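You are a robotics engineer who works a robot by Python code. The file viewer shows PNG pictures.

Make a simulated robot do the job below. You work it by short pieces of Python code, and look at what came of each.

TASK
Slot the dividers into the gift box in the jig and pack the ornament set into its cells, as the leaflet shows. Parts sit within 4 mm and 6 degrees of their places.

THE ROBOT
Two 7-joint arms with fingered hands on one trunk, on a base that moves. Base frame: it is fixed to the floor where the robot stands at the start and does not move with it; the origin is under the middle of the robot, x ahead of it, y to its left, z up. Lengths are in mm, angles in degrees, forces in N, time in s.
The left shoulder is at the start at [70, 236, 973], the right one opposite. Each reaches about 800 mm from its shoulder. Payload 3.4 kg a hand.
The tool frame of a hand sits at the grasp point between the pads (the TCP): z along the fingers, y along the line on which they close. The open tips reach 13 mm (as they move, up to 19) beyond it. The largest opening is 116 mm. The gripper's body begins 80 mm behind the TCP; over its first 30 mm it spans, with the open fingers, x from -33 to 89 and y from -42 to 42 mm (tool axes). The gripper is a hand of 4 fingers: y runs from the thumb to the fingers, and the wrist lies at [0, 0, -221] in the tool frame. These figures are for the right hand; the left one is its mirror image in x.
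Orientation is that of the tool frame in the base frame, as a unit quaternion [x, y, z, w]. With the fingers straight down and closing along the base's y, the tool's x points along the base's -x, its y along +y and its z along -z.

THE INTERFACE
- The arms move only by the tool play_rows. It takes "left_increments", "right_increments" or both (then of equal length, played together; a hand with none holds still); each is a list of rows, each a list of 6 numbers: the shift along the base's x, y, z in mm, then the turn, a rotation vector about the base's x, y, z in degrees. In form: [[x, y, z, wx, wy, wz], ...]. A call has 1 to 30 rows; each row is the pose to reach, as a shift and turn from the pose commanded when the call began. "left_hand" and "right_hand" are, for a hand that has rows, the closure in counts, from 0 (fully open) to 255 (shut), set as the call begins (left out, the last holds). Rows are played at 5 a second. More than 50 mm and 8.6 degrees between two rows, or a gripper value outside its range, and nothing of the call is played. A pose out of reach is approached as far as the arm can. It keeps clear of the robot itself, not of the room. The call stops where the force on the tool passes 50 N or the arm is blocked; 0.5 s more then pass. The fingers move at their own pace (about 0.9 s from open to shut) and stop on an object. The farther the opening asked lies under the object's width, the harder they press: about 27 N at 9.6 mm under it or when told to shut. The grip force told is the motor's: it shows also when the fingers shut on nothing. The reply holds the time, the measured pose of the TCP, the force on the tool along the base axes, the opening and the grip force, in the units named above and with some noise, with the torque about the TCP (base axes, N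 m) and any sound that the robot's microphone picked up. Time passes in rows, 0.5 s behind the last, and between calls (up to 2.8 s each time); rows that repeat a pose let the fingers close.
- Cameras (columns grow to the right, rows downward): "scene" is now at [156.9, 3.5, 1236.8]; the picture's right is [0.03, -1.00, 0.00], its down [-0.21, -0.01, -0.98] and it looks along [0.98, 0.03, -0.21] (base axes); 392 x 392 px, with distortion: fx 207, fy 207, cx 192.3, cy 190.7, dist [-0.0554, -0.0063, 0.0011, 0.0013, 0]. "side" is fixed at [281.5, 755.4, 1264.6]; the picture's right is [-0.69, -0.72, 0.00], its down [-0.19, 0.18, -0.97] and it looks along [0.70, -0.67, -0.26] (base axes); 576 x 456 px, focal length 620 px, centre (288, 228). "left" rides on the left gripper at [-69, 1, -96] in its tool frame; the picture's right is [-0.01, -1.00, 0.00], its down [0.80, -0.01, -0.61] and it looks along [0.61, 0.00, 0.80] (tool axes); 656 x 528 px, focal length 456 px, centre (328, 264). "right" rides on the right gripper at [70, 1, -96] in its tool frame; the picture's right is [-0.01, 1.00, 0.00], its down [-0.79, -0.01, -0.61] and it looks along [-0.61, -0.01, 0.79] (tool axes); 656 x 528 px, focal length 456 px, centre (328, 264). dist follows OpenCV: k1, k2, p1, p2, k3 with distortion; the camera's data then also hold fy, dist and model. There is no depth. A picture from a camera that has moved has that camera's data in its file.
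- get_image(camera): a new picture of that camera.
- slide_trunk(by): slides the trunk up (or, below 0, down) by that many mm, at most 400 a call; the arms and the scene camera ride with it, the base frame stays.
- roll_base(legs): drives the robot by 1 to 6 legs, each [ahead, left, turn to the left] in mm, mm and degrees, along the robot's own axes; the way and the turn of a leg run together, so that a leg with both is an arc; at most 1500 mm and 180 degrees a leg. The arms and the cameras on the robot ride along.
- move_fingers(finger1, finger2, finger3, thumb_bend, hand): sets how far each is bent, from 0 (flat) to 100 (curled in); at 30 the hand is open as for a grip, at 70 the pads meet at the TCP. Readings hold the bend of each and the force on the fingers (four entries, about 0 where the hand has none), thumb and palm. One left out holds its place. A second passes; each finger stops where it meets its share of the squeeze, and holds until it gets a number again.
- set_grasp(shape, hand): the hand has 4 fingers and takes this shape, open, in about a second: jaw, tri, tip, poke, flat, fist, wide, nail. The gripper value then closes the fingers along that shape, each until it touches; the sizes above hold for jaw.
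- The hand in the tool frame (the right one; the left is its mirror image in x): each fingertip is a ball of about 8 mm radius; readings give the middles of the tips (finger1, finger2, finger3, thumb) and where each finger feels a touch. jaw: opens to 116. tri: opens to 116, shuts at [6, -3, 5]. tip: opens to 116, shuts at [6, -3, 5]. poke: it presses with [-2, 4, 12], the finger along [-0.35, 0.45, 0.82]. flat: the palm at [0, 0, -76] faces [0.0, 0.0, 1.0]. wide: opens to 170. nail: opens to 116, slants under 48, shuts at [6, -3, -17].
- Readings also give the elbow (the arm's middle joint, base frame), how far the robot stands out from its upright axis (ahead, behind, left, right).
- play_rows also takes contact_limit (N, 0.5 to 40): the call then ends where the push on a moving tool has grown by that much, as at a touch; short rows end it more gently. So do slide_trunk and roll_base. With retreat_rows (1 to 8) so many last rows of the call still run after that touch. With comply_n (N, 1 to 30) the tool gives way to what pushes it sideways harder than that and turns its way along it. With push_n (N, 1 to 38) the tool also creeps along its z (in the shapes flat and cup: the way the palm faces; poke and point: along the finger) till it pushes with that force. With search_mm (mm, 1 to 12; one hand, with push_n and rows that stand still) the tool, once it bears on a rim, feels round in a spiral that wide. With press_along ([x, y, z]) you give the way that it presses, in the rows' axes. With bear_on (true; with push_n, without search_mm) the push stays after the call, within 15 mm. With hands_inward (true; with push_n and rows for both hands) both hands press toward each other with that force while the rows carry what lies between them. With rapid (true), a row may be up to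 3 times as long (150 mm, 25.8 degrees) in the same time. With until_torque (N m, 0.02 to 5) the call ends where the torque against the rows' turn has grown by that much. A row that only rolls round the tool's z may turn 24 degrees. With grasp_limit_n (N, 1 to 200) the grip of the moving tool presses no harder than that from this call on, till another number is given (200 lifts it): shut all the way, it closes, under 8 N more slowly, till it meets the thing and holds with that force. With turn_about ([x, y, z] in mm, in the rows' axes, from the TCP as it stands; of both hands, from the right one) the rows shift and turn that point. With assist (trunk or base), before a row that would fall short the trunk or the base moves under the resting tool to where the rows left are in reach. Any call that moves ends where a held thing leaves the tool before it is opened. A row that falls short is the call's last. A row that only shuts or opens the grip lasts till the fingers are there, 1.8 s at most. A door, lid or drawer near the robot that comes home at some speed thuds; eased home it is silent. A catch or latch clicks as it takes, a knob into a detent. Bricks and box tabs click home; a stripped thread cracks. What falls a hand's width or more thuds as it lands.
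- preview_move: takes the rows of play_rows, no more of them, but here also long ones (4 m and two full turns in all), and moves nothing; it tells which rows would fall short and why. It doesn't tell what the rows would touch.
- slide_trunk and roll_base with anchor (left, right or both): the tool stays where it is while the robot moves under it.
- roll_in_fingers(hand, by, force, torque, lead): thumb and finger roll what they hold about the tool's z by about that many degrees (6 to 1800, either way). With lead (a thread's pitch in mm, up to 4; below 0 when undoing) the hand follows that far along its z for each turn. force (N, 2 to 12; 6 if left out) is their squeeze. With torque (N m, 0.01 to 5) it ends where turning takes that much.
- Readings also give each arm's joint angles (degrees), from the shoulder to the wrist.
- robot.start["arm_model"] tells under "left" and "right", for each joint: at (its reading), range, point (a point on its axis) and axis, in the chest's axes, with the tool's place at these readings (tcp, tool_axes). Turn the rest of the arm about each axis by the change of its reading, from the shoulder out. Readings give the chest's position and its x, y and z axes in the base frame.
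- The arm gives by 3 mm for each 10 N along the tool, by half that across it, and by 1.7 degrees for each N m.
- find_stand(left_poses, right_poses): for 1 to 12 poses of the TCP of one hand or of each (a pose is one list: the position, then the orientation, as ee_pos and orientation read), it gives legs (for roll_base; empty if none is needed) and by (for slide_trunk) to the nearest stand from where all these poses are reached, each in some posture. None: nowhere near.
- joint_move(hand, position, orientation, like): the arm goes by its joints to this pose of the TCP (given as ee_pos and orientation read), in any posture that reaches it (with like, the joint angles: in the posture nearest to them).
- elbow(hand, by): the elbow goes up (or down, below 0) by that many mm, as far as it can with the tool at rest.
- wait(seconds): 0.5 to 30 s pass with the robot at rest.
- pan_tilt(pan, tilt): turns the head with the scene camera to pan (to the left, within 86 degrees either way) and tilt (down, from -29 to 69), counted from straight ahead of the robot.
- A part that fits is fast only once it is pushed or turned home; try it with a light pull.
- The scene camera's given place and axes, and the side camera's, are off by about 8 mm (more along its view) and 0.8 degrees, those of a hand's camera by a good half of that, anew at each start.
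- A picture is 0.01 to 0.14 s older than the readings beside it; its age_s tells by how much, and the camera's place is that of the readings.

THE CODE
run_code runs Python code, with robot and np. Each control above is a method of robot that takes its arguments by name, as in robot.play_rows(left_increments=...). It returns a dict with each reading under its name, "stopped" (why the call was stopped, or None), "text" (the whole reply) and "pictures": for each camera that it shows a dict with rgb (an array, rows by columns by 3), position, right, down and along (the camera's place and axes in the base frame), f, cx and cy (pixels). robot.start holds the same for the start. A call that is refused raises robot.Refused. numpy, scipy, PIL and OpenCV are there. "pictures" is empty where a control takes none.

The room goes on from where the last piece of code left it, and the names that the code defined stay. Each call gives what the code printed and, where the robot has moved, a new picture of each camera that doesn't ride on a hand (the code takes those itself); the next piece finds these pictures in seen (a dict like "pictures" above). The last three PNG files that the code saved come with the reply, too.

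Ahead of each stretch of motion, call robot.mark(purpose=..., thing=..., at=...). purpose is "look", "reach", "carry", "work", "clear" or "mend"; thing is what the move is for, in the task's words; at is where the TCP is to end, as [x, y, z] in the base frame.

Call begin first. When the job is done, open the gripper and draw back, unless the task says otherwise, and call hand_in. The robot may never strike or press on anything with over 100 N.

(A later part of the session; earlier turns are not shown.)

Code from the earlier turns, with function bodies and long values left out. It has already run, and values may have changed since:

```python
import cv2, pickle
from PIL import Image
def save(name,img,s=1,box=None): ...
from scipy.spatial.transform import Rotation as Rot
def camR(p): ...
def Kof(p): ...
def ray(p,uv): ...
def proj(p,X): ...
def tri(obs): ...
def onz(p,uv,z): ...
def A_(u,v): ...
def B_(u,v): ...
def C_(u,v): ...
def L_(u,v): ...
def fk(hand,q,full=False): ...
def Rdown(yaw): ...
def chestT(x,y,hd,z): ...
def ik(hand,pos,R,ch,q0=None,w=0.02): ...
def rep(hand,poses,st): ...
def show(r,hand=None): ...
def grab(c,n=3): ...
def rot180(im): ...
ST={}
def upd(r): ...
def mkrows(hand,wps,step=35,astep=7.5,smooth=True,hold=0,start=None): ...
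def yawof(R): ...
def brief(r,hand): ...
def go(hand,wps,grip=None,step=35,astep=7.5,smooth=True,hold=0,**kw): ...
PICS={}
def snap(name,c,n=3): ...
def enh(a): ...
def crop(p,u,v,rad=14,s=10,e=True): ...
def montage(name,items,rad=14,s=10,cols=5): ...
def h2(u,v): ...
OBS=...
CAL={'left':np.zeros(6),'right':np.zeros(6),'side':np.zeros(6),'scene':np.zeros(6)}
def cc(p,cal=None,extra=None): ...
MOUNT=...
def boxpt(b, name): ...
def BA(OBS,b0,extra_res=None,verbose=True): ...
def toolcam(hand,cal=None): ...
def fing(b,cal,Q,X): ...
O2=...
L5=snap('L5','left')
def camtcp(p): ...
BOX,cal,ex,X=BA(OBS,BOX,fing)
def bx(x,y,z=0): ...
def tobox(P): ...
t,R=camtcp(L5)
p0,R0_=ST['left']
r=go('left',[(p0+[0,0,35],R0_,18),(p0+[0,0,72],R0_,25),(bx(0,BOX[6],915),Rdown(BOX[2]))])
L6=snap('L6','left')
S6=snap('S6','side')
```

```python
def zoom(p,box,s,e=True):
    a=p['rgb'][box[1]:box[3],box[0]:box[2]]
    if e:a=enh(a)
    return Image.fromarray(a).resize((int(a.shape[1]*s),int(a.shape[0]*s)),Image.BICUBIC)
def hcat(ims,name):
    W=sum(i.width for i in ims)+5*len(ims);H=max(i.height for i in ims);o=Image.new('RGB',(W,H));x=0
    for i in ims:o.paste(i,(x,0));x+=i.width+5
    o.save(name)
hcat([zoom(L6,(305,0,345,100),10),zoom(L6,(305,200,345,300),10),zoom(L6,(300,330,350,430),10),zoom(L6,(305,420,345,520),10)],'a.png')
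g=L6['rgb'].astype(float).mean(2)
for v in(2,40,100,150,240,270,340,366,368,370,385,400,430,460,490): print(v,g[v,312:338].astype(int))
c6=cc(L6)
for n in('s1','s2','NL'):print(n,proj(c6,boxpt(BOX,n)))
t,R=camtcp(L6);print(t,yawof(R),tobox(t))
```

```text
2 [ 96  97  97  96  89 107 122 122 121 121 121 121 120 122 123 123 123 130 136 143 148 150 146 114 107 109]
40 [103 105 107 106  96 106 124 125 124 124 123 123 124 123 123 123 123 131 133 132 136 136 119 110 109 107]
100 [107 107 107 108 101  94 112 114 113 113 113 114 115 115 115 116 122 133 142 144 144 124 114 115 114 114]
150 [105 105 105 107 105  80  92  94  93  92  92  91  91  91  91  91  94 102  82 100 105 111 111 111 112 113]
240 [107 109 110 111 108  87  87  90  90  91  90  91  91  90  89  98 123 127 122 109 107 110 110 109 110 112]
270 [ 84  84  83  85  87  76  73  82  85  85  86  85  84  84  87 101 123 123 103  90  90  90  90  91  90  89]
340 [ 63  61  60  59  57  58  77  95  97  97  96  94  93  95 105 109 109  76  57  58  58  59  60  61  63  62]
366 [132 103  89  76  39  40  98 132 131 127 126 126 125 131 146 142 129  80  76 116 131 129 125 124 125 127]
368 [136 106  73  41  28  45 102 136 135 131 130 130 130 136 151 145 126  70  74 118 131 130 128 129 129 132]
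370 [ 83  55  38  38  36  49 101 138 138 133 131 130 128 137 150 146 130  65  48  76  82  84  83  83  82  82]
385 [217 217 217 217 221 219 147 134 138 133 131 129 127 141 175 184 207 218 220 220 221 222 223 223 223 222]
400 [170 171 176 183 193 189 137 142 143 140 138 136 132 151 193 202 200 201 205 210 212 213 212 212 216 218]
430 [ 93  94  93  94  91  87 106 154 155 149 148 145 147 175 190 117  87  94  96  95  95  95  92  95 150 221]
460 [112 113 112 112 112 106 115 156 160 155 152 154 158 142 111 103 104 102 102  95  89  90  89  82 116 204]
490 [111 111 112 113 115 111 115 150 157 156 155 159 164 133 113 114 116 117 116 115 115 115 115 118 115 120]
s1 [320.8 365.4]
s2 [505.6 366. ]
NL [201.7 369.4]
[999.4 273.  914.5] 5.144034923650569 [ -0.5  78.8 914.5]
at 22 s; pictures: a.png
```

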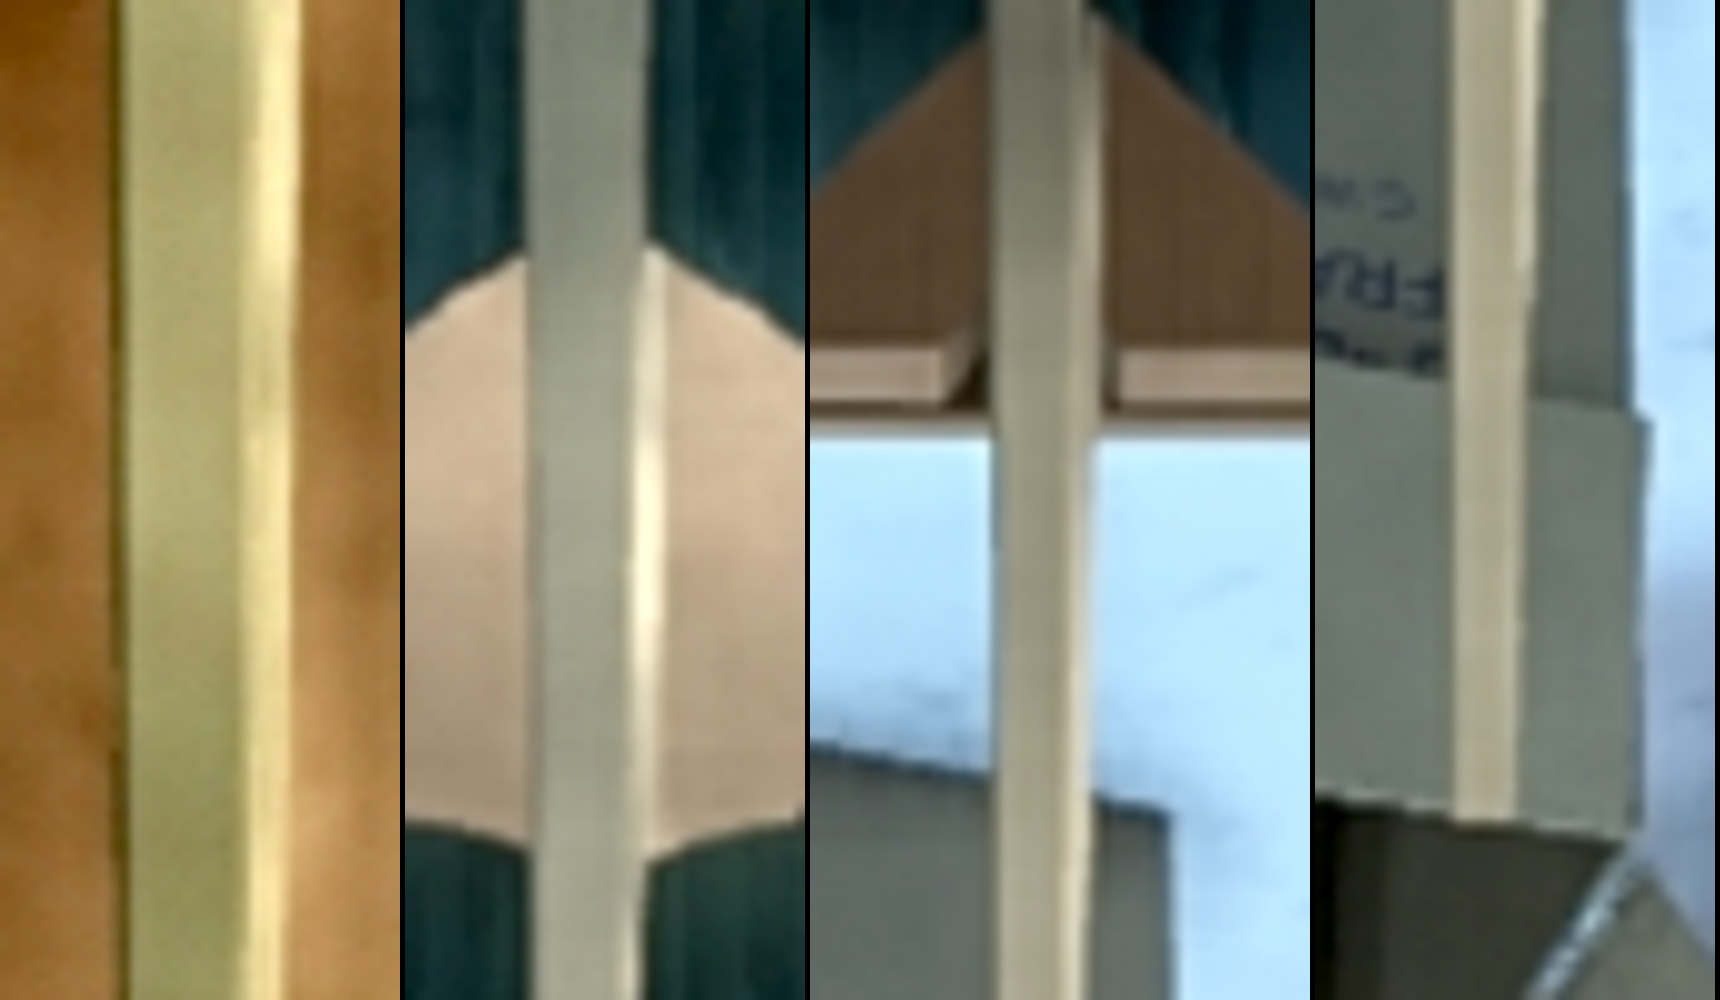

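```python
OBS.update({('L6','s1'):(321.55,366.8)})
PICS['S6']=S6
montage('a.png',[('s3',L6,(636,366)),('NL',L6,proj(c6,boxpt(BOX,'NL')))],rad=20,cols=2)
tc=toolcam('left')
print('bottom right edge',[onz(tc,uv,41.5) for uv in((334.6,2),(333,100),(330.6,240),(328.9,340),(328,400))])
print('top centre',[onz(tc,uv,-8.5) for uv in((323,2),(322.6,100),(322,240),(321.7,490),(321.7,501.3))])
t,R=camtcp(L6)
def slot_tool(p,uv,z=None):
    t,R=camtcp(p);return R.inv().apply(onz(cc(p),uv,BOX[3] if z is None else z)-t)
print('slot in tool',slot_tool(L6,(321.55,366.8)))
# wall lines
def edge_pts(p,a,b,n=12,w=4,sign=0):
    g=cv2.GaussianBlur(p['rgb'].astype(np.float32),(0,0),0.7);a=np.array(a,float);b=np.array(b,float);d=(b-a)/np.linalg.norm(b-a);nn=np.array([-d[1],d[0]]);out=[]
    from scipy.ndimage import map_coordinates
    ts=np.arange(-w,w+.01,.1)
    for s in np.linspace(0,1,n):
        c=a+(b-a)*s;prof=np.zeros((len(ts),3))
        for o in(-1,0,1):
            q=c+o*d+ts[:,None]*nn
            prof+=np.stack([map_coordinates(g[...,k],[q[:,1],q[:,0]],order=3,prefilter=False) for k in range(3)],1)
        gr=np.gradient(prof,axis=0);m=np.linalg.norm(gr,axis=1) if sign==0 else sign*gr.sum(1)
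        out.append(c+ts[np.argmax(m)]*nn)
    return np.array(out)
e=edge_pts(L6,(272,373),(314,373),6,3).tolist()+edge_pts(L6,(332,373),(358,373),4,3).tolist()+edge_pts(L6,(627,374),(652,374),4,3).tolist()
E=np.array([tobox(onz(c6,q,BOX[3])) for q in e]);print(E[:,:2].T)
e2=edge_pts(L6,(115,5),(164,212),10,4);E=np.array([tobox(onz(c6,q,BOX[3])) for q in e2]);print(E[:,:2].T)
e2=edge_pts(L6,(175,5),(205,190),10,4);E=np.array([tobox(onz(c6,q,BOX[3]-50)) for q in e2]);print(E[:,:2].T)
```

```text
bottom right edge [array([-54.2,  -3. ,  41.5]), array([-28.7,  -2.8,  41.5]), array([21.3, -2.4, 41.5]), array([73.1, -1.9, 41.5]), array([114.7,  -1.6,  41.5])]
top centre [array([-60.3,  -0.5,  -8.5]), array([-44.1,  -0.3,  -8.5]), array([-12.2,  -0. ,  -8.5]), array([102.7,   0.8,  -8.5]), array([111.5,   0.8,  -8.5])]
slot in tool [111.2   1.7  59.2]
[[-116.4 -116.3 -116.3 -116.3 -116.3 -116.3 -116.3 -116.3 -116.2 -116.2 -116.2 -115.2 -116.2 -116.2]
 [ 106.2  101.9   97.5   93.1   88.8   84.4   75.1   70.6   66.1   61.6  -77.9  -81.8  -86.5  -90.9]]
[[ 50.8  44.6  38.   31.1  23.8  16.1   7.6  -1.1 -10.5 -20.7]
 [141.4 141.6 141.5 141.4 141.5 140.8 142.1 141.4 141.5 142.1]]
[[ 44.7  37.4  29.7  21.6  13.2   4.3  -5.2 -15.2 -25.6 -37.1]
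 [139.  139.  139.1 139.  139.1 139.  139.1 139.6 139.3 141.4]]
at 22 s; pictures: a.png
```

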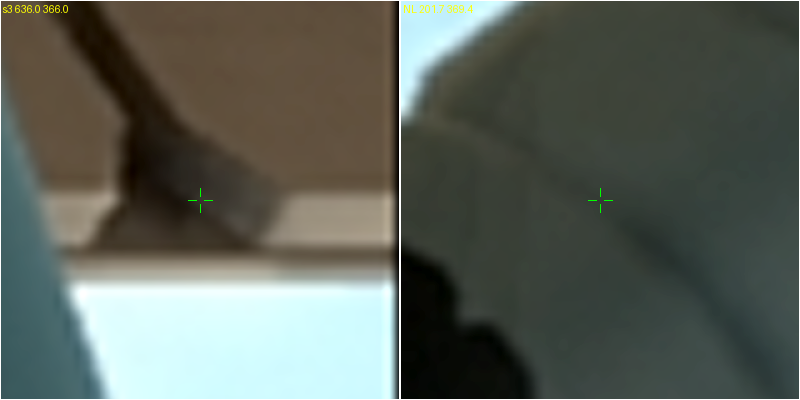

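```python
def boxpt(b,name):
    L,W=b[4]/2,b[5]/2;li=L-4.3
    d={'NL':(-L,W),'NR':(-L,-W),'FL':(L,W),'FR':(L,-W)}
    for i in range(3): d['s%d'%(i+1)]=(-li,b[6+i]);d['f%d'%(i+1)]=(li,b[6+i])
    if name not in d: return None
    x,y=d[name];c,s=np.cos(np.radians(b[2])),np.sin(np.radians(b[2]))
    return np.array([b[0]+c*x-s*y,b[1]+s*x+c*y,b[3]])
OBS[('L6','s3')]=(634.8,368.0)
OBS[('L4','f2')]=(637.5,33.3)
del OBS[('L4','f2')]
BOX,cal,ex,X=BA(OBS,BOX,fing);CAL.update(cal)
cs=cc(S6)
def onplane(p,uv,axis,val):
    o,d=ray(p,uv);ob=tobox(o);db=tobox(o+d)-ob
    return ob+db*(val-ob[axis])/db[axis]
t,R=camtcp(L6);print('tcp box',tobox(t))
yb=tobox(t)[1]
hcat([zoom(S6,(135,275,175,335),12),zoom(S6,(222,315,262,385),12)],'a.png')
for nm,a,b in(('near end',(243.7,329),(243.7,353)),('far end',(145.0,289),(145.6,308)),('bottom',(152,318),(238,356)),('top',(215,314),(238,324))):
    e=edge_pts(S6,a,b,6,1.5);print(nm,np.array([onplane(cs,q,1,yb+1.3) for q in e]).T)
print('f1',onplane(cs,OBS[('S0','f1')],1,BOX[6]))
```

```text
box [1006.53, 193.95, 5.03, 854.93, 228.81, 284.9, 80.96, -13.43, -79.97] sd [0.55, 0.8, 0.25, 3.45, 0.62, 0.91, 0.44, 0.46, 0.51]
left [1.55, -2.18, -1.71, 0.4, -0.28, 0.34] sd [0.54, 2.14, 2.75, 0.14, 0.19, 0.21]
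side [1.81, -3.33, -0.52, 0.06, -0.54, -0.03] sd [4.29, 3.99, 3.43, 0.19, 0.25, 0.19]
L1 [0.1, -0.04, 0.04, -0.01, -0.02, -0.0]
L2 [-0.17, -0.26, 0.03, -0.04, 0.03, -0.01]
L3 [0.56, 0.33, 0.03, 0.02, -0.05, -0.01]
L4 [-0.01, 0.38, 0.13, 0.03, 0.01, -0.0]
L5 [-0.77, -0.43, -0.24, -0.02, 0.01, -0.0]
L6 [0.21, 0.03, -0.03, 0.01, -0.02, 0.02]
S0 [-0.01, -0.01, 0.02, 0.0, -0.0, 0.01]
d1 [1258.1  364.8  852.7]
d2 [1221.5  361.1  853.1]
d3 [1185.9  357.8  853.3]
jg [1119.8  359.3  815.9]
n1 [1268.9  226.8  854.9]
n2 [1234.1  224.8  850.9]
n3 [1197.8  220.4  854.5]
rk [1135.6  355.2  804.5]
x [1151.6  321.7  852.6]
big [] cost 22.392521753053
tcp box [ -0.2  79.4 914.5]
near end [[-112.1 -109.2 -109.  -111.1 -111.1 -111.1]
 [  80.7   80.7   80.7   80.7   80.7   80.7]
 [ 918.2  910.2  903.   896.6  889.4  882.2]]
far end [[112.5 112.9 113.  112.5 112.3 116.8]
 [ 80.7  80.7  80.7  80.7  80.7  80.7]
 [920.1 913.6 907.1 900.8 894.4 886.5]]
bottom [[ 95.1  51.9  10.8 -27.4 -64.2 -99.1]
 [ 80.7  80.7  80.7  80.7  80.7  80.7]
 [877.8 876.8 876.1 874.3 873.4 872.6]]
top [[ -54.   -65.3  -74.7  -83.9  -93.5 -102.3]
 [  80.7   80.7   80.7   80.7   80.7   80.7]
 [ 922.9  925.7  925.2  924.6  924.9  924.1]]
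f1 [110.6  81.  854. ]
at 22 s; pictures: a.png
```

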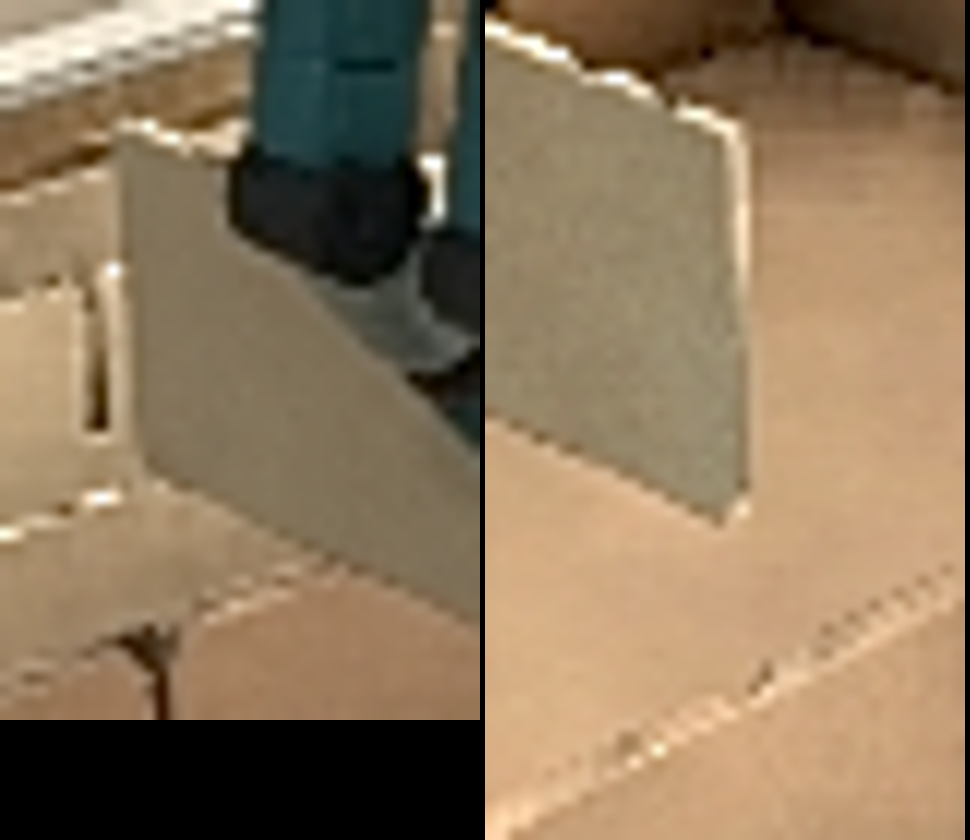

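```python
def rel(hand,steps,grip=None,step=10,astep=7.5,hold=0,box=True,smooth=False,**kw):
    # steps: list of (dx,dy,dz[,rx,ry,rz]) cumulative from the commanded pose, in box axes
    Rb=Rot.from_euler('z',BOX[2] if box else 0,degrees=True);wps=[]
    for s in steps:
        s=list(s)+[0]*(6-len(s));wps.append((Rb.apply(s[:3]),Rot.from_rotvec(Rb.apply(s[3:6]),degrees=True)))
    rows=mkrows(hand,wps,step,astep,smooth,hold,start=(np.zeros(3),Rot.identity()))
    a={hand+'_increments':rows}
    if grip is not None:a[hand+'_hand']=int(grip)
    r=upd(robot.play_rows(**a,**kw));brief(r,hand);print('   box',tobox(ST[hand][0]));return r
robot.mark(purpose='carry',thing='long divider',at=list(bx(0,BOX[6],846)))
r=rel('left',[(0,2.4,-12,0,.55,.4),(0,2.4,-25,0,.55,.4),(0,1.8,-34,0,.55,.4)],step=6,contact_limit=4)
L7=snap('L7','left');S7=snap('S7','side')
save('a.png',L7['rgb'],2);save('b.png',S7['rgb'],5,(80,240,320,430))
```

```text
t 23.9 stop None pos [997.2, 274.6, 881.6] yaw 5.04 z [-0.004, 0.002, -1.0] F [-0.3, 0.1, 0.6] M [-0.02, -0.01, 0.02] gap 2.1 gf 27.3 q [112.7, 70.2, -123.6, 128.4, -91.6, 75.9, -23.9]
    ["left joints allow a turn about the tool's z of: [140.0, -190.0]"]
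   box [ -2.2  81.2 881.6]
at 24 s; pictures: scene, side, a.png, b.png
```

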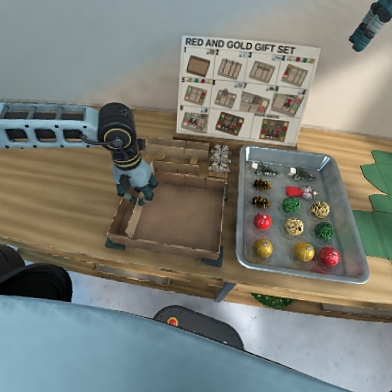

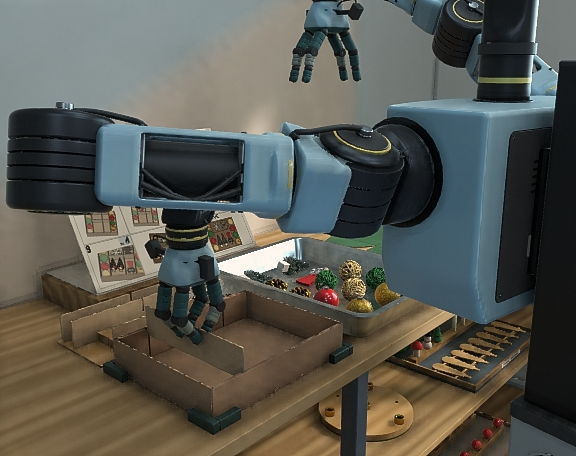

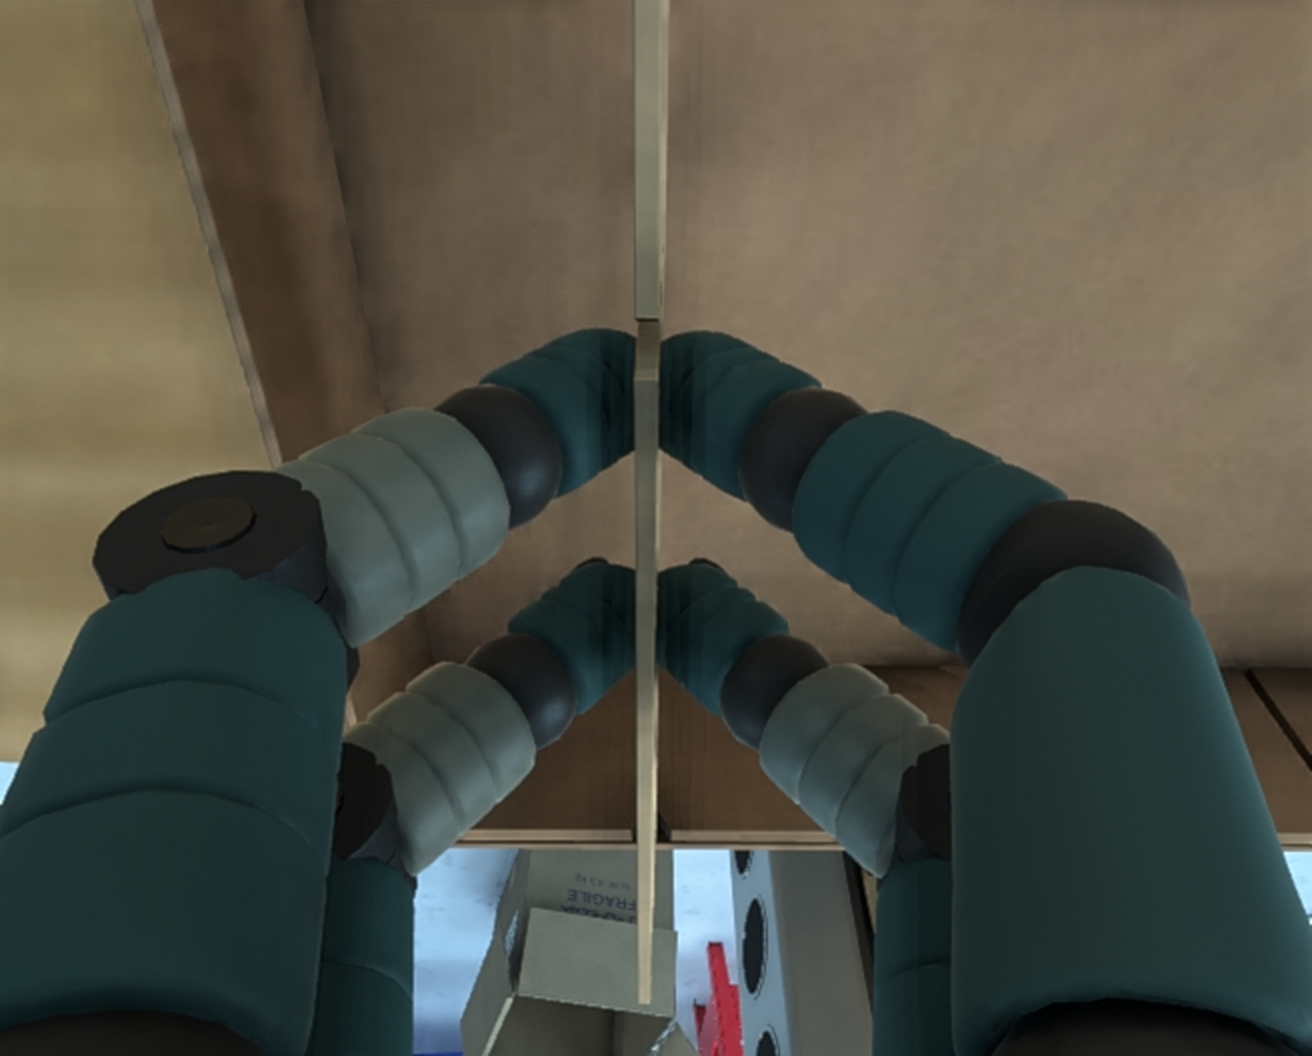

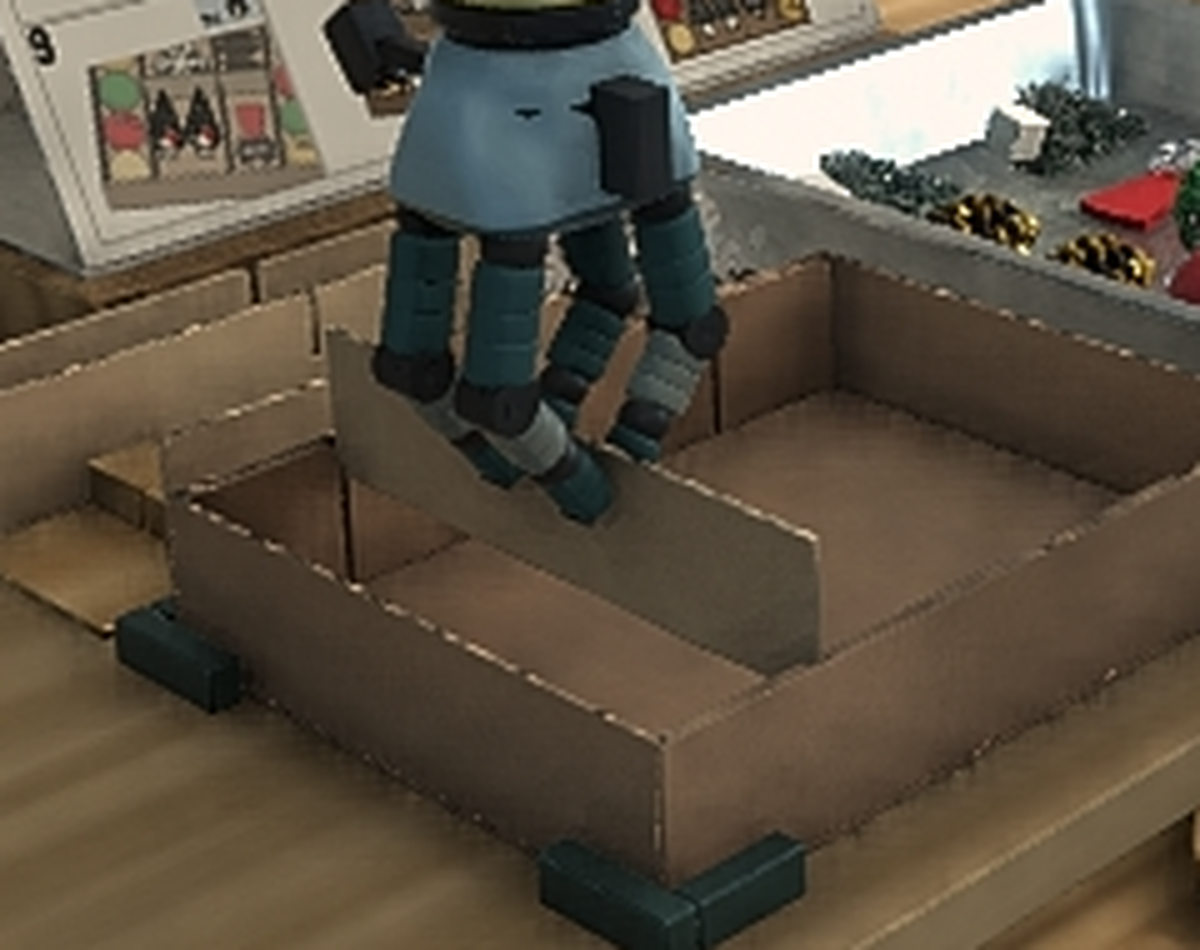

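```python
robot.mark(purpose='work',thing='long divider',at=list(bx(0,BOX[6],845)))
r=rel('left',[(0.8,-0.6,-15),(0.8,-0.6,-30),(0.8,-.6,-40)],step=5,contact_limit=8)
L8=snap('L8','left');S8=snap('S8','side')
save('a.png',L8['rgb'],2);save('b.png',S8['rgb'],5,(80,240,320,430))
```

```text
t 26.2 stop None pos [1000.1, 274.9, 842.8] yaw 5.04 z [-0.004, 0.002, -1.0] F [1.0, -0.3, 1.2] M [0.0, 0.08, 0.03] gap 1.9 gf 27.3 q [107.0, 68.2, -125.7, 126.2, -96.8, 70.4, -22.9]
    ["left joints allow a turn about the tool's z of: [150.0, -190.0]"]
   box [  0.7  81.2 842.8]
at 26 s; pictures: scene, side, a.png, b.png
```

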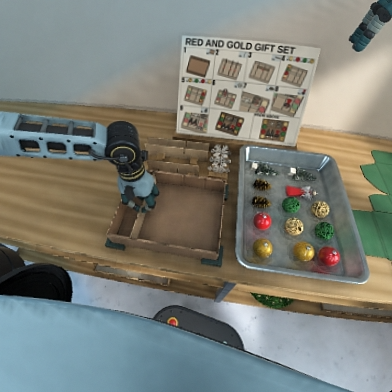

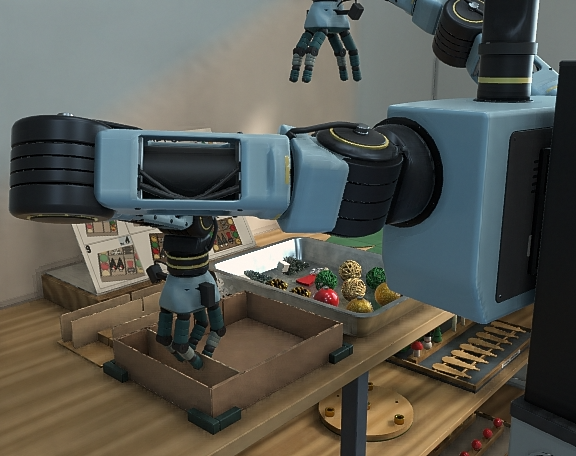

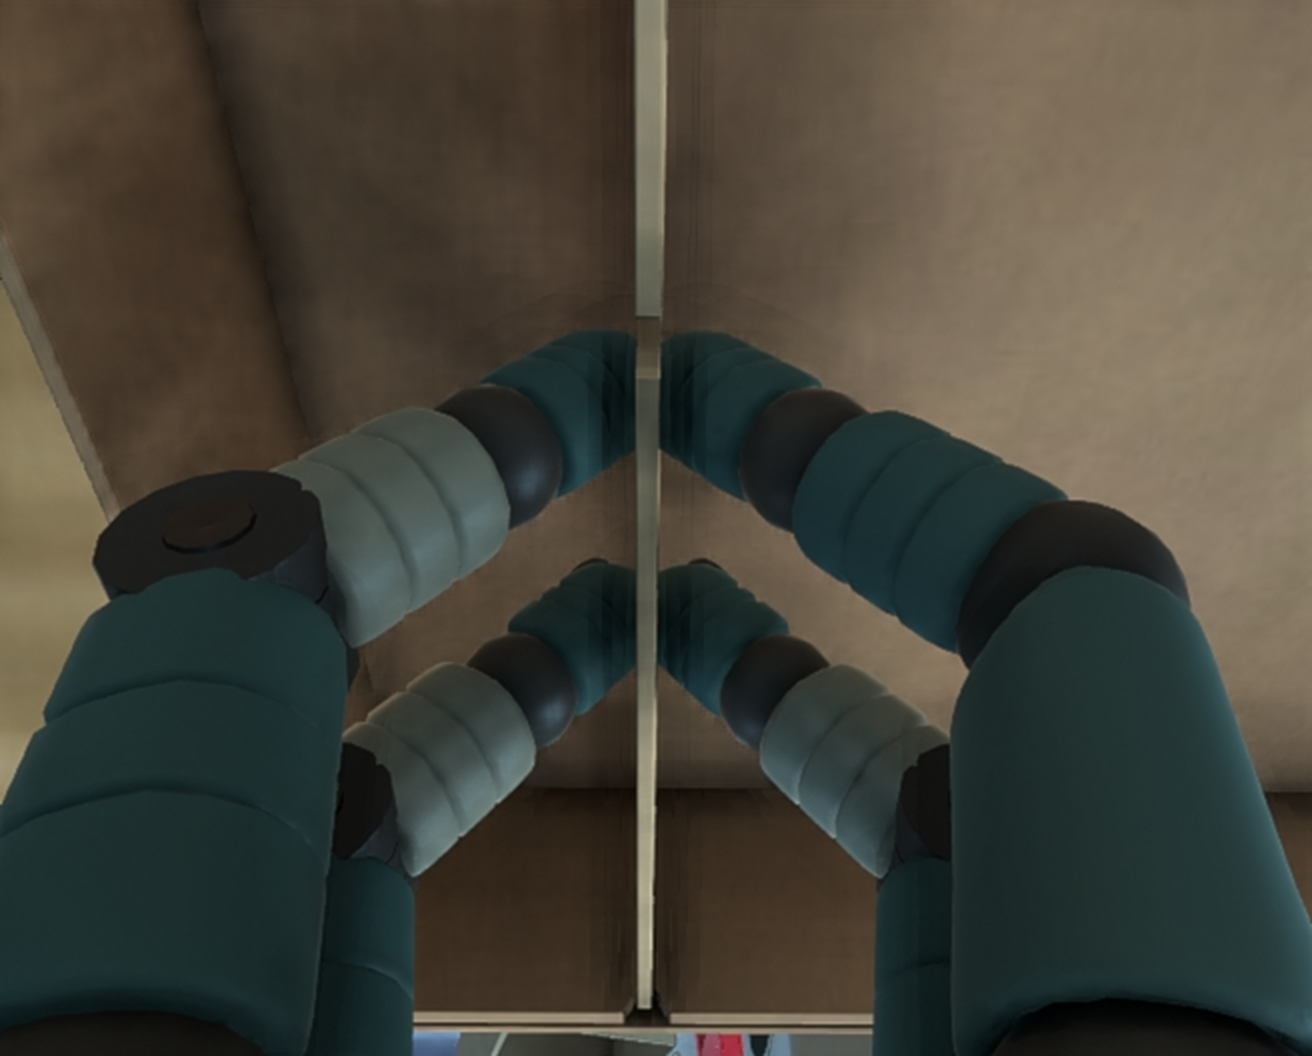

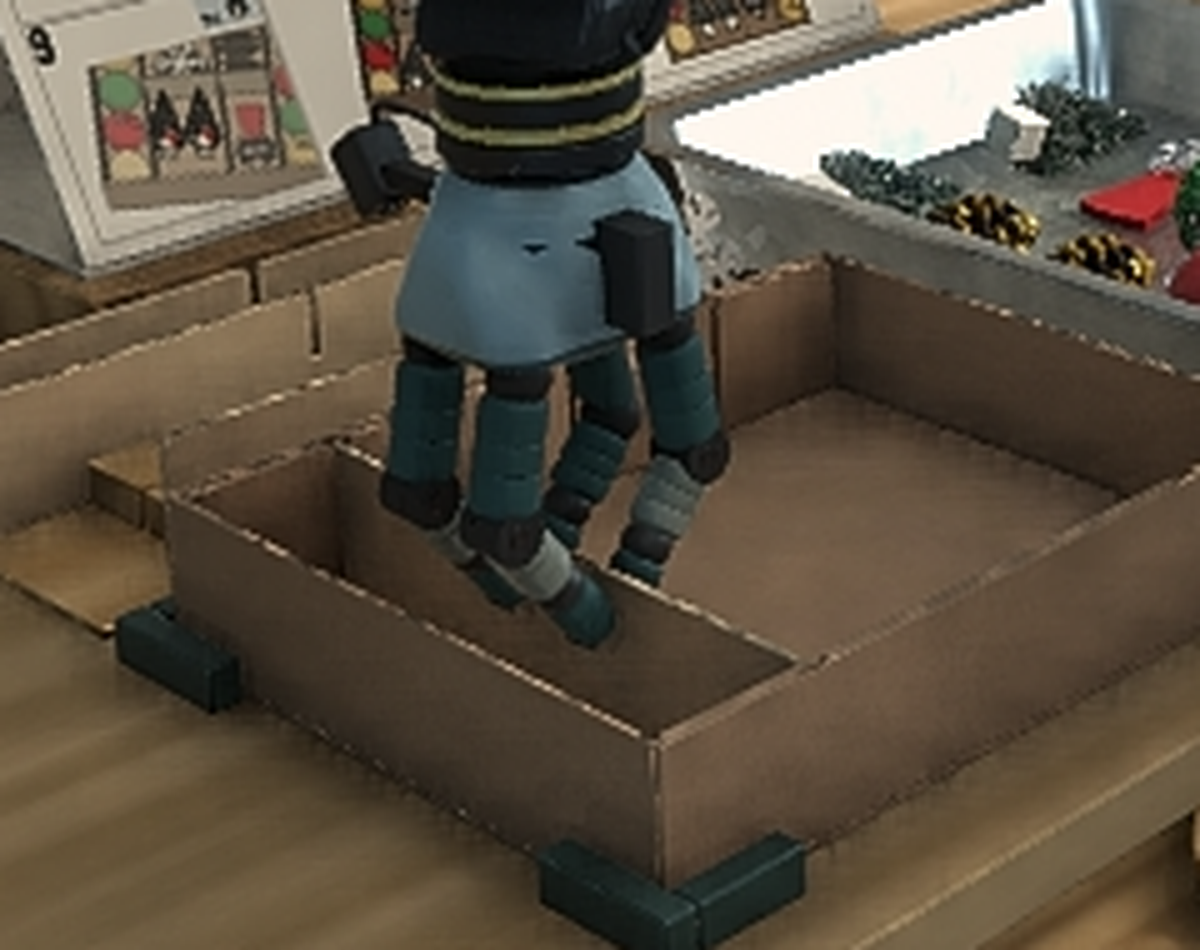

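```python
r=rel('left',[(0,0,-3)],step=1.5,contact_limit=5)
L9=snap('L9','left');zseat=ST['left'][0][2]
hcat([zoom(L8,(300,470,350,528),10),zoom(L9,(300,470,350,528),10)],'a.png')
```

```text
t 26.8 stop None pos [1000.1, 274.8, 842.4] yaw 5.04 z [-0.006, 0.002, -1.0] F [0.9, 0.1, 5.5] M [0.02, 0.1, 0.02] gap 1.9 gf 26.8 q [106.9, 68.2, -125.6, 126.0, -96.7, 70.4, -22.9]
    ["left joints allow a turn about the tool's z of: [150.0, -190.0]"]
   box [  0.7  81.1 842.4]
at 27 s; pictures: scene, side, a.png
```

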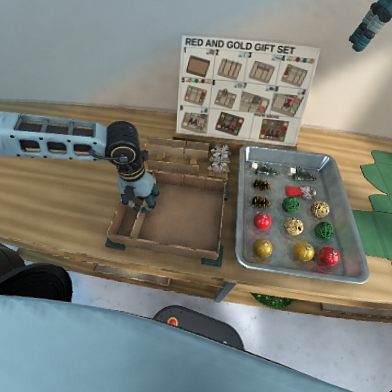

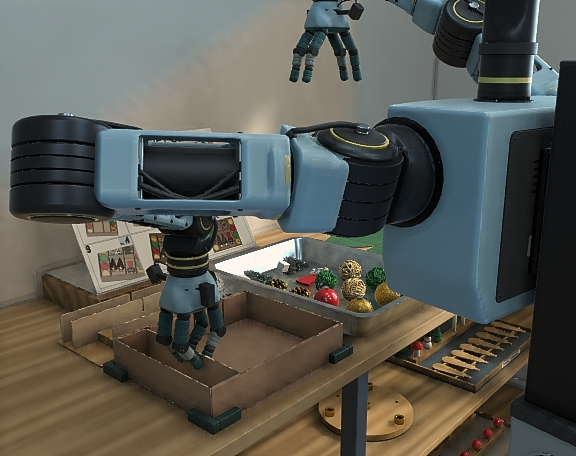

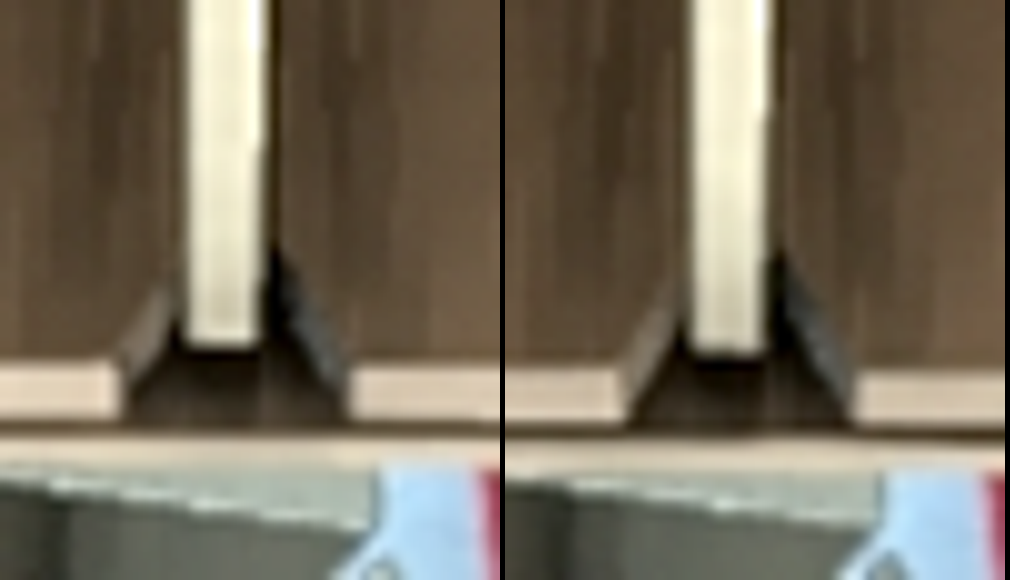

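```python
def snap(name,c,n=3):
    p=grab(c,n)
    if c in ('left','right'):
        r=ST['r'];p['ee'],p['Ree']=np.array(r[c+'_ee_pos']),Rot.from_quat(r[c+'_orientation']);p['tips']=r.get(c+'_fingertips')
        t,R=camtcp(p);tm=(t+p['ee'])/2;Rm=Rot.concatenate([R,p['Ree']]).mean(weights=[2,1])
        p['position']=p['position']+(tm-t);ST[c]=(tm,Rm)
    PICS[name]=p;return p
u5=np.array([np.cos(np.radians(5.05)),np.sin(np.radians(5.05)),0])
G3=np.array([1196.0,248.3,845]);G2=G3+36*u5;G1=G3+72*u5
robot.mark(purpose='clear',thing='long divider',at=list(ST['left'][0]+[0,0,50]))
p0,R0_=ST['left']
r=go('left',[(p0+[0,0,1],R0_,1),(p0+[0,0,40],R0_,22)],grip=212,smooth=False)
robot.mark(purpose='reach',thing='second long divider',at=list(G2))
r=go('left',[(ST['left'][0]+[40,0,25],Rdown(-5)),(G2+[-20,0,62],Rdown(-78)),(G2+[0,0,40],Rdown(-84.9))])
L10=snap('L10','left');S10=snap('S10','side')
def divmeas(p,vs=(20,60,100,250,300,380),z=853):
    g=p['rgb'].astype(float).mean(2);out=[]
    for v in vs:
        a=edge_pts(p,(317,v-1),(317,v+1),1,14,-1)[0];b=edge_pts(p,(327,v-1),(327,v+1),1,14,1)[0]
        out.append(((a[0]+b[0])/2,v,b[0]-a[0]))
    return out
m=divmeas(L10);print(np.array(m))
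t,R=camtcp(L10);print(np.array([R.inv().apply(onz(cc(L10),q[:2],853)-t) for q in m]))
save('a.png',L10['rgb'],2);save('b.png',S10['rgb'],5,(80,240,320,430))
```

```text
t 29.5 stop None pos [998.4, 274.1, 878.8] yaw 5.39 z [-0.004, -0.0, -1.0] F [-0.1, 0.1, 0.8] M [0.01, 0.0, -0.02] gap 19.0 gf 0.1 q [108.5, 70.8, -119.9, 128.2, -92.8, 76.6, -23.6]
    ["left joints allow a turn about the tool's z of: [140.0, -190.0]"]
t 33.1 stop None pos [1232.0, 250.0, 885.7] yaw -84.73 z [-0.006, 0.005, -1.0] F [-0.4, 0.7, 0.5] M [0.0, 0.01, 0.0] gap 19.0 gf 0.0 q [94.4, 29.9, -108.3, 55.7, -77.7, 79.2, -145.9]
    ["left joints allow a turn about the tool's z of: [20.0, -320.0]"]
[[332.4  20.   10. ]
 [332.   60.    9.4]
 [331.8 100.   10.4]
 [329.4 250.    7.8]
 [329.1 300.    7.1]
 [328.2 380.    5.1]]
[[-52.4  -2.6  32.1]
 [-43.   -2.5  32.2]
 [-32.6  -2.5  32.2]
 [ 18.6  -2.   32.4]
 [ 41.7  -1.9  32.5]
 [ 88.5  -1.7  32.7]]
at 33 s; pictures: scene, side, a.png, b.png
```

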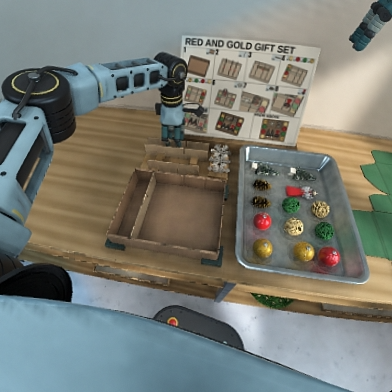

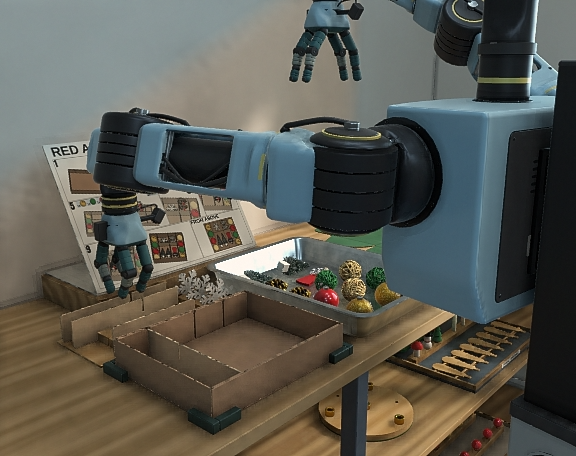

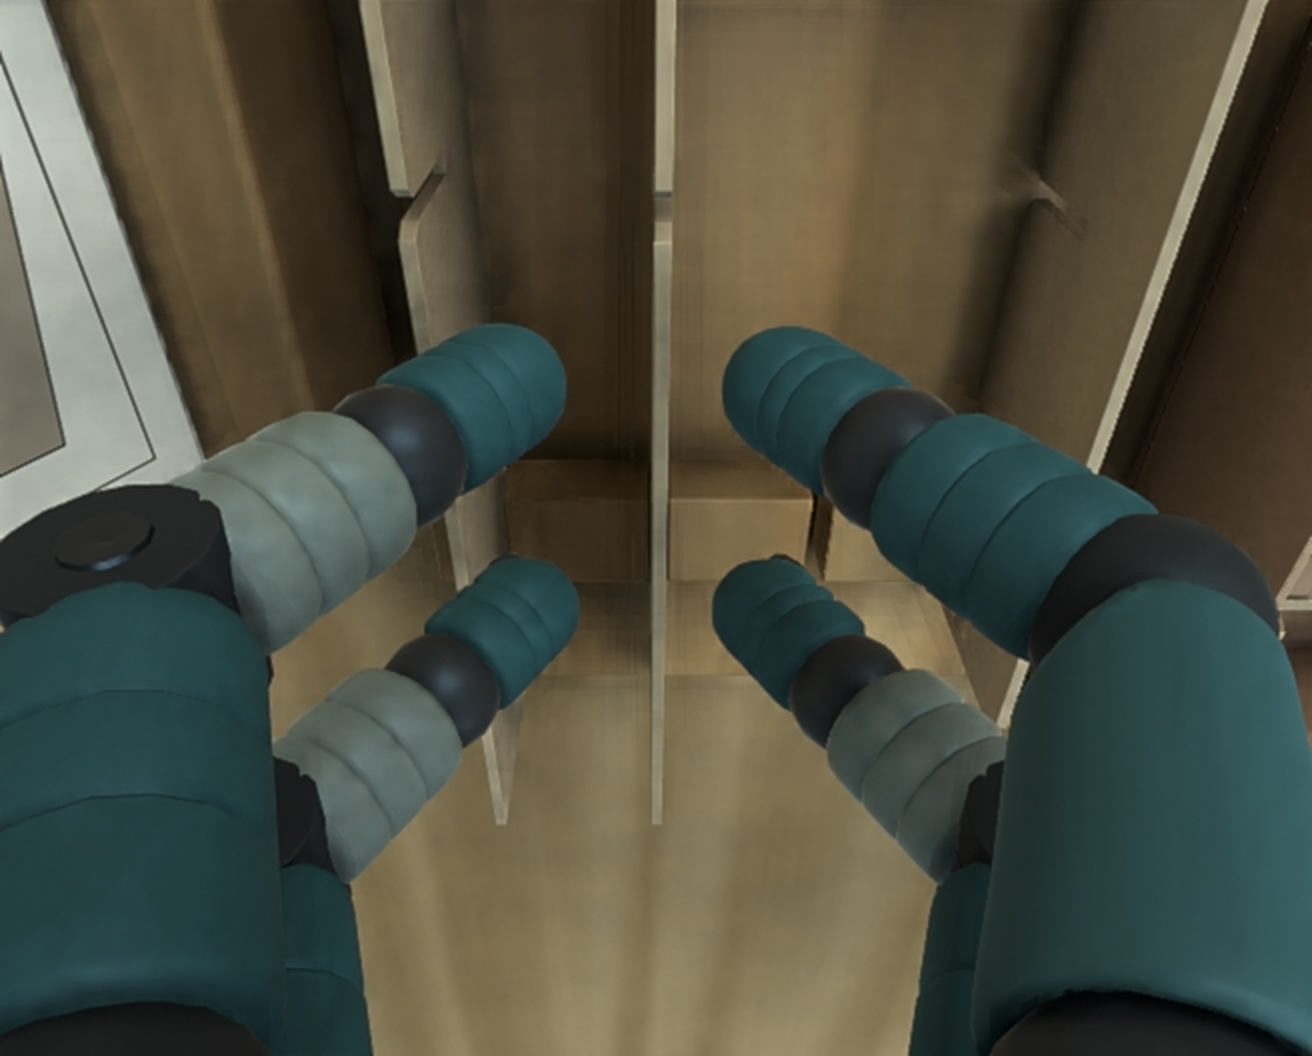

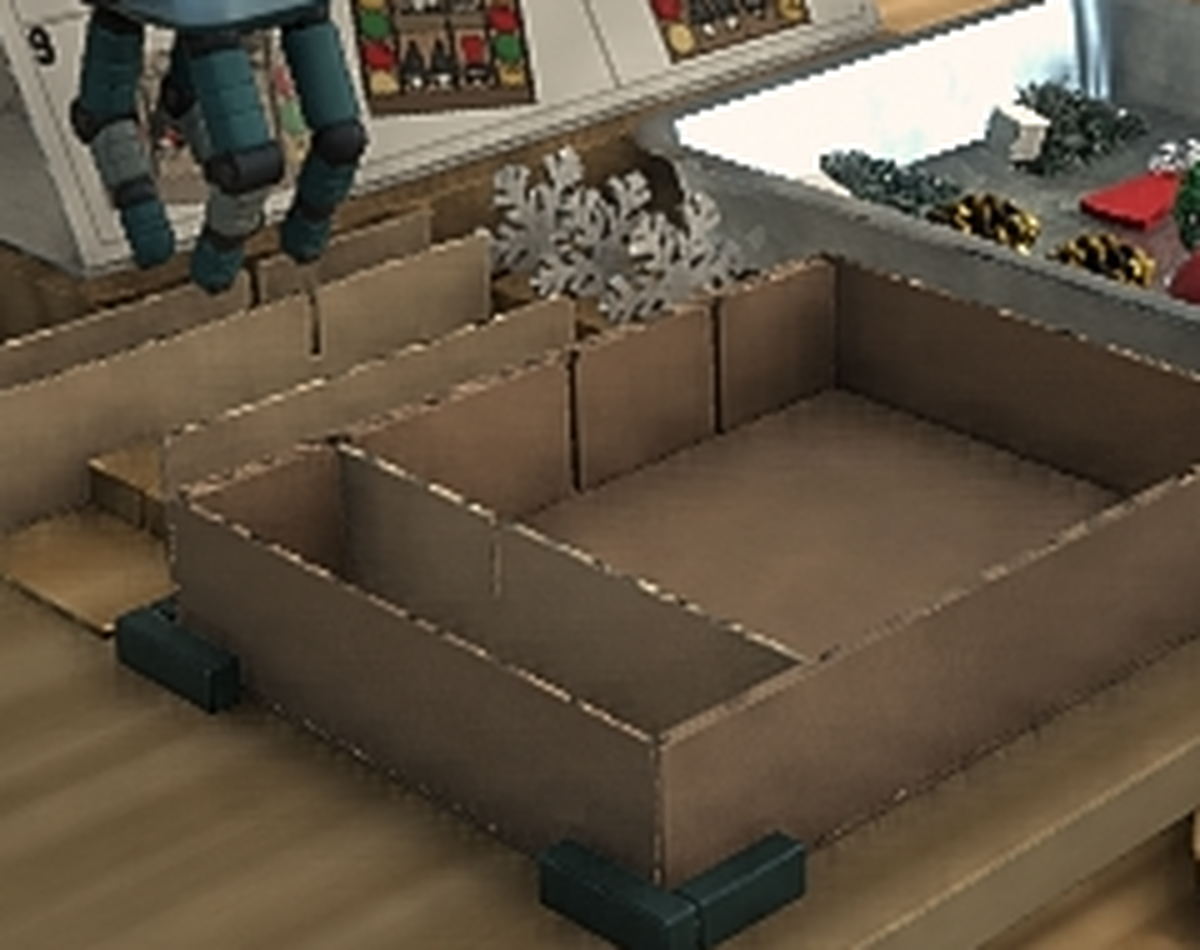

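```python
def inbase(p,uv,z): return onz(cc(p),uv,z)
uy=np.array([-u5[1],u5[0],0])
endp=inbase(L10,(328.2,411.7),853);mid=inbase(L10,(330.3,200),853)
G=mid+uy*((endp-mid)@uy-111);G[2]=845;print(endp,mid,G)
r=go('left',[(G+[0,0,20],Rdown(-84.8)),(G,None)],grip=232,step=15)
r=rel('left',[(0,0,0)],grip=255)
L11=snap('L11','left')
robot.mark(purpose='carry',thing='second long divider',at=list(bx(0,BOX[7],845)))
p0,R0_=ST['left']
r=go('left',[(p0+[0,0,35],R0_,18),(p0+[0,0,72],R0_,25),(p0+[-70,0,74],Rdown(-65)),(bx(0,BOX[7],912),Rdown(BOX[2]+.2))])
L12=snap('L12','left');S12=snap('S12','side')
save('a.png',L12['rgb'],2);save('b.png',S12['rgb'],5,(80,240,320,430))
hcat([zoom(L11,(305,0,345,100),10),zoom(L12,(305,0,345,100),10),zoom(L12,(300,330,350,430),10),zoom(L12,(305,420,345,520),10)],'c.png')
```

```text
[1220.1  361.3  853. ] [1230.1  249.   853. ] [1229.9  250.8  845. ]
t 34.4 stop None pos [1230.5, 251.5, 844.6] yaw -85.22 z [0.004, -0.004, -1.0] F [0.3, -0.8, 0.3] M [-0.01, 0.01, 0.0] gap 10.0 gf 0.1 q [90.3, 29.8, -108.7, 55.2, -79.0, 74.5, -146.4]
    ["left joints allow a turn about the tool's z of: [20.0, -320.0]"]
t 35.5 stop None pos [1230.5, 251.6, 844.2] yaw -85.38 z [0.004, -0.004, -1.0] F [-0.8, -0.2, 0.9] M [-0.03, -0.02, -0.01] gap 0.1 gf 26.5 q [90.2, 29.8, -108.7, 55.2, -79.0, 74.4, -146.4]
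    ["left joints allow a turn about the tool's z of: [20.0, -320.0]"]
   box [228.2  37.8 844.2]
t 39.5 stop None pos [1007.2, 182.4, 911.3] yaw 5.50 z [0.0, -0.002, -1.0] F [0.5, 0.4, -0.6] M [-0.01, -0.01, 0.01] gap 0.1 gf 27.4 q [109.3, 51.3, -113.9, 123.9, -84.9, 76.2, -10.2]
    ["left joints allow a turn about the tool's z of: [160.0, -180.0]"]
at 40 s; pictures: scene, side, a.png, b.png, c.png
```

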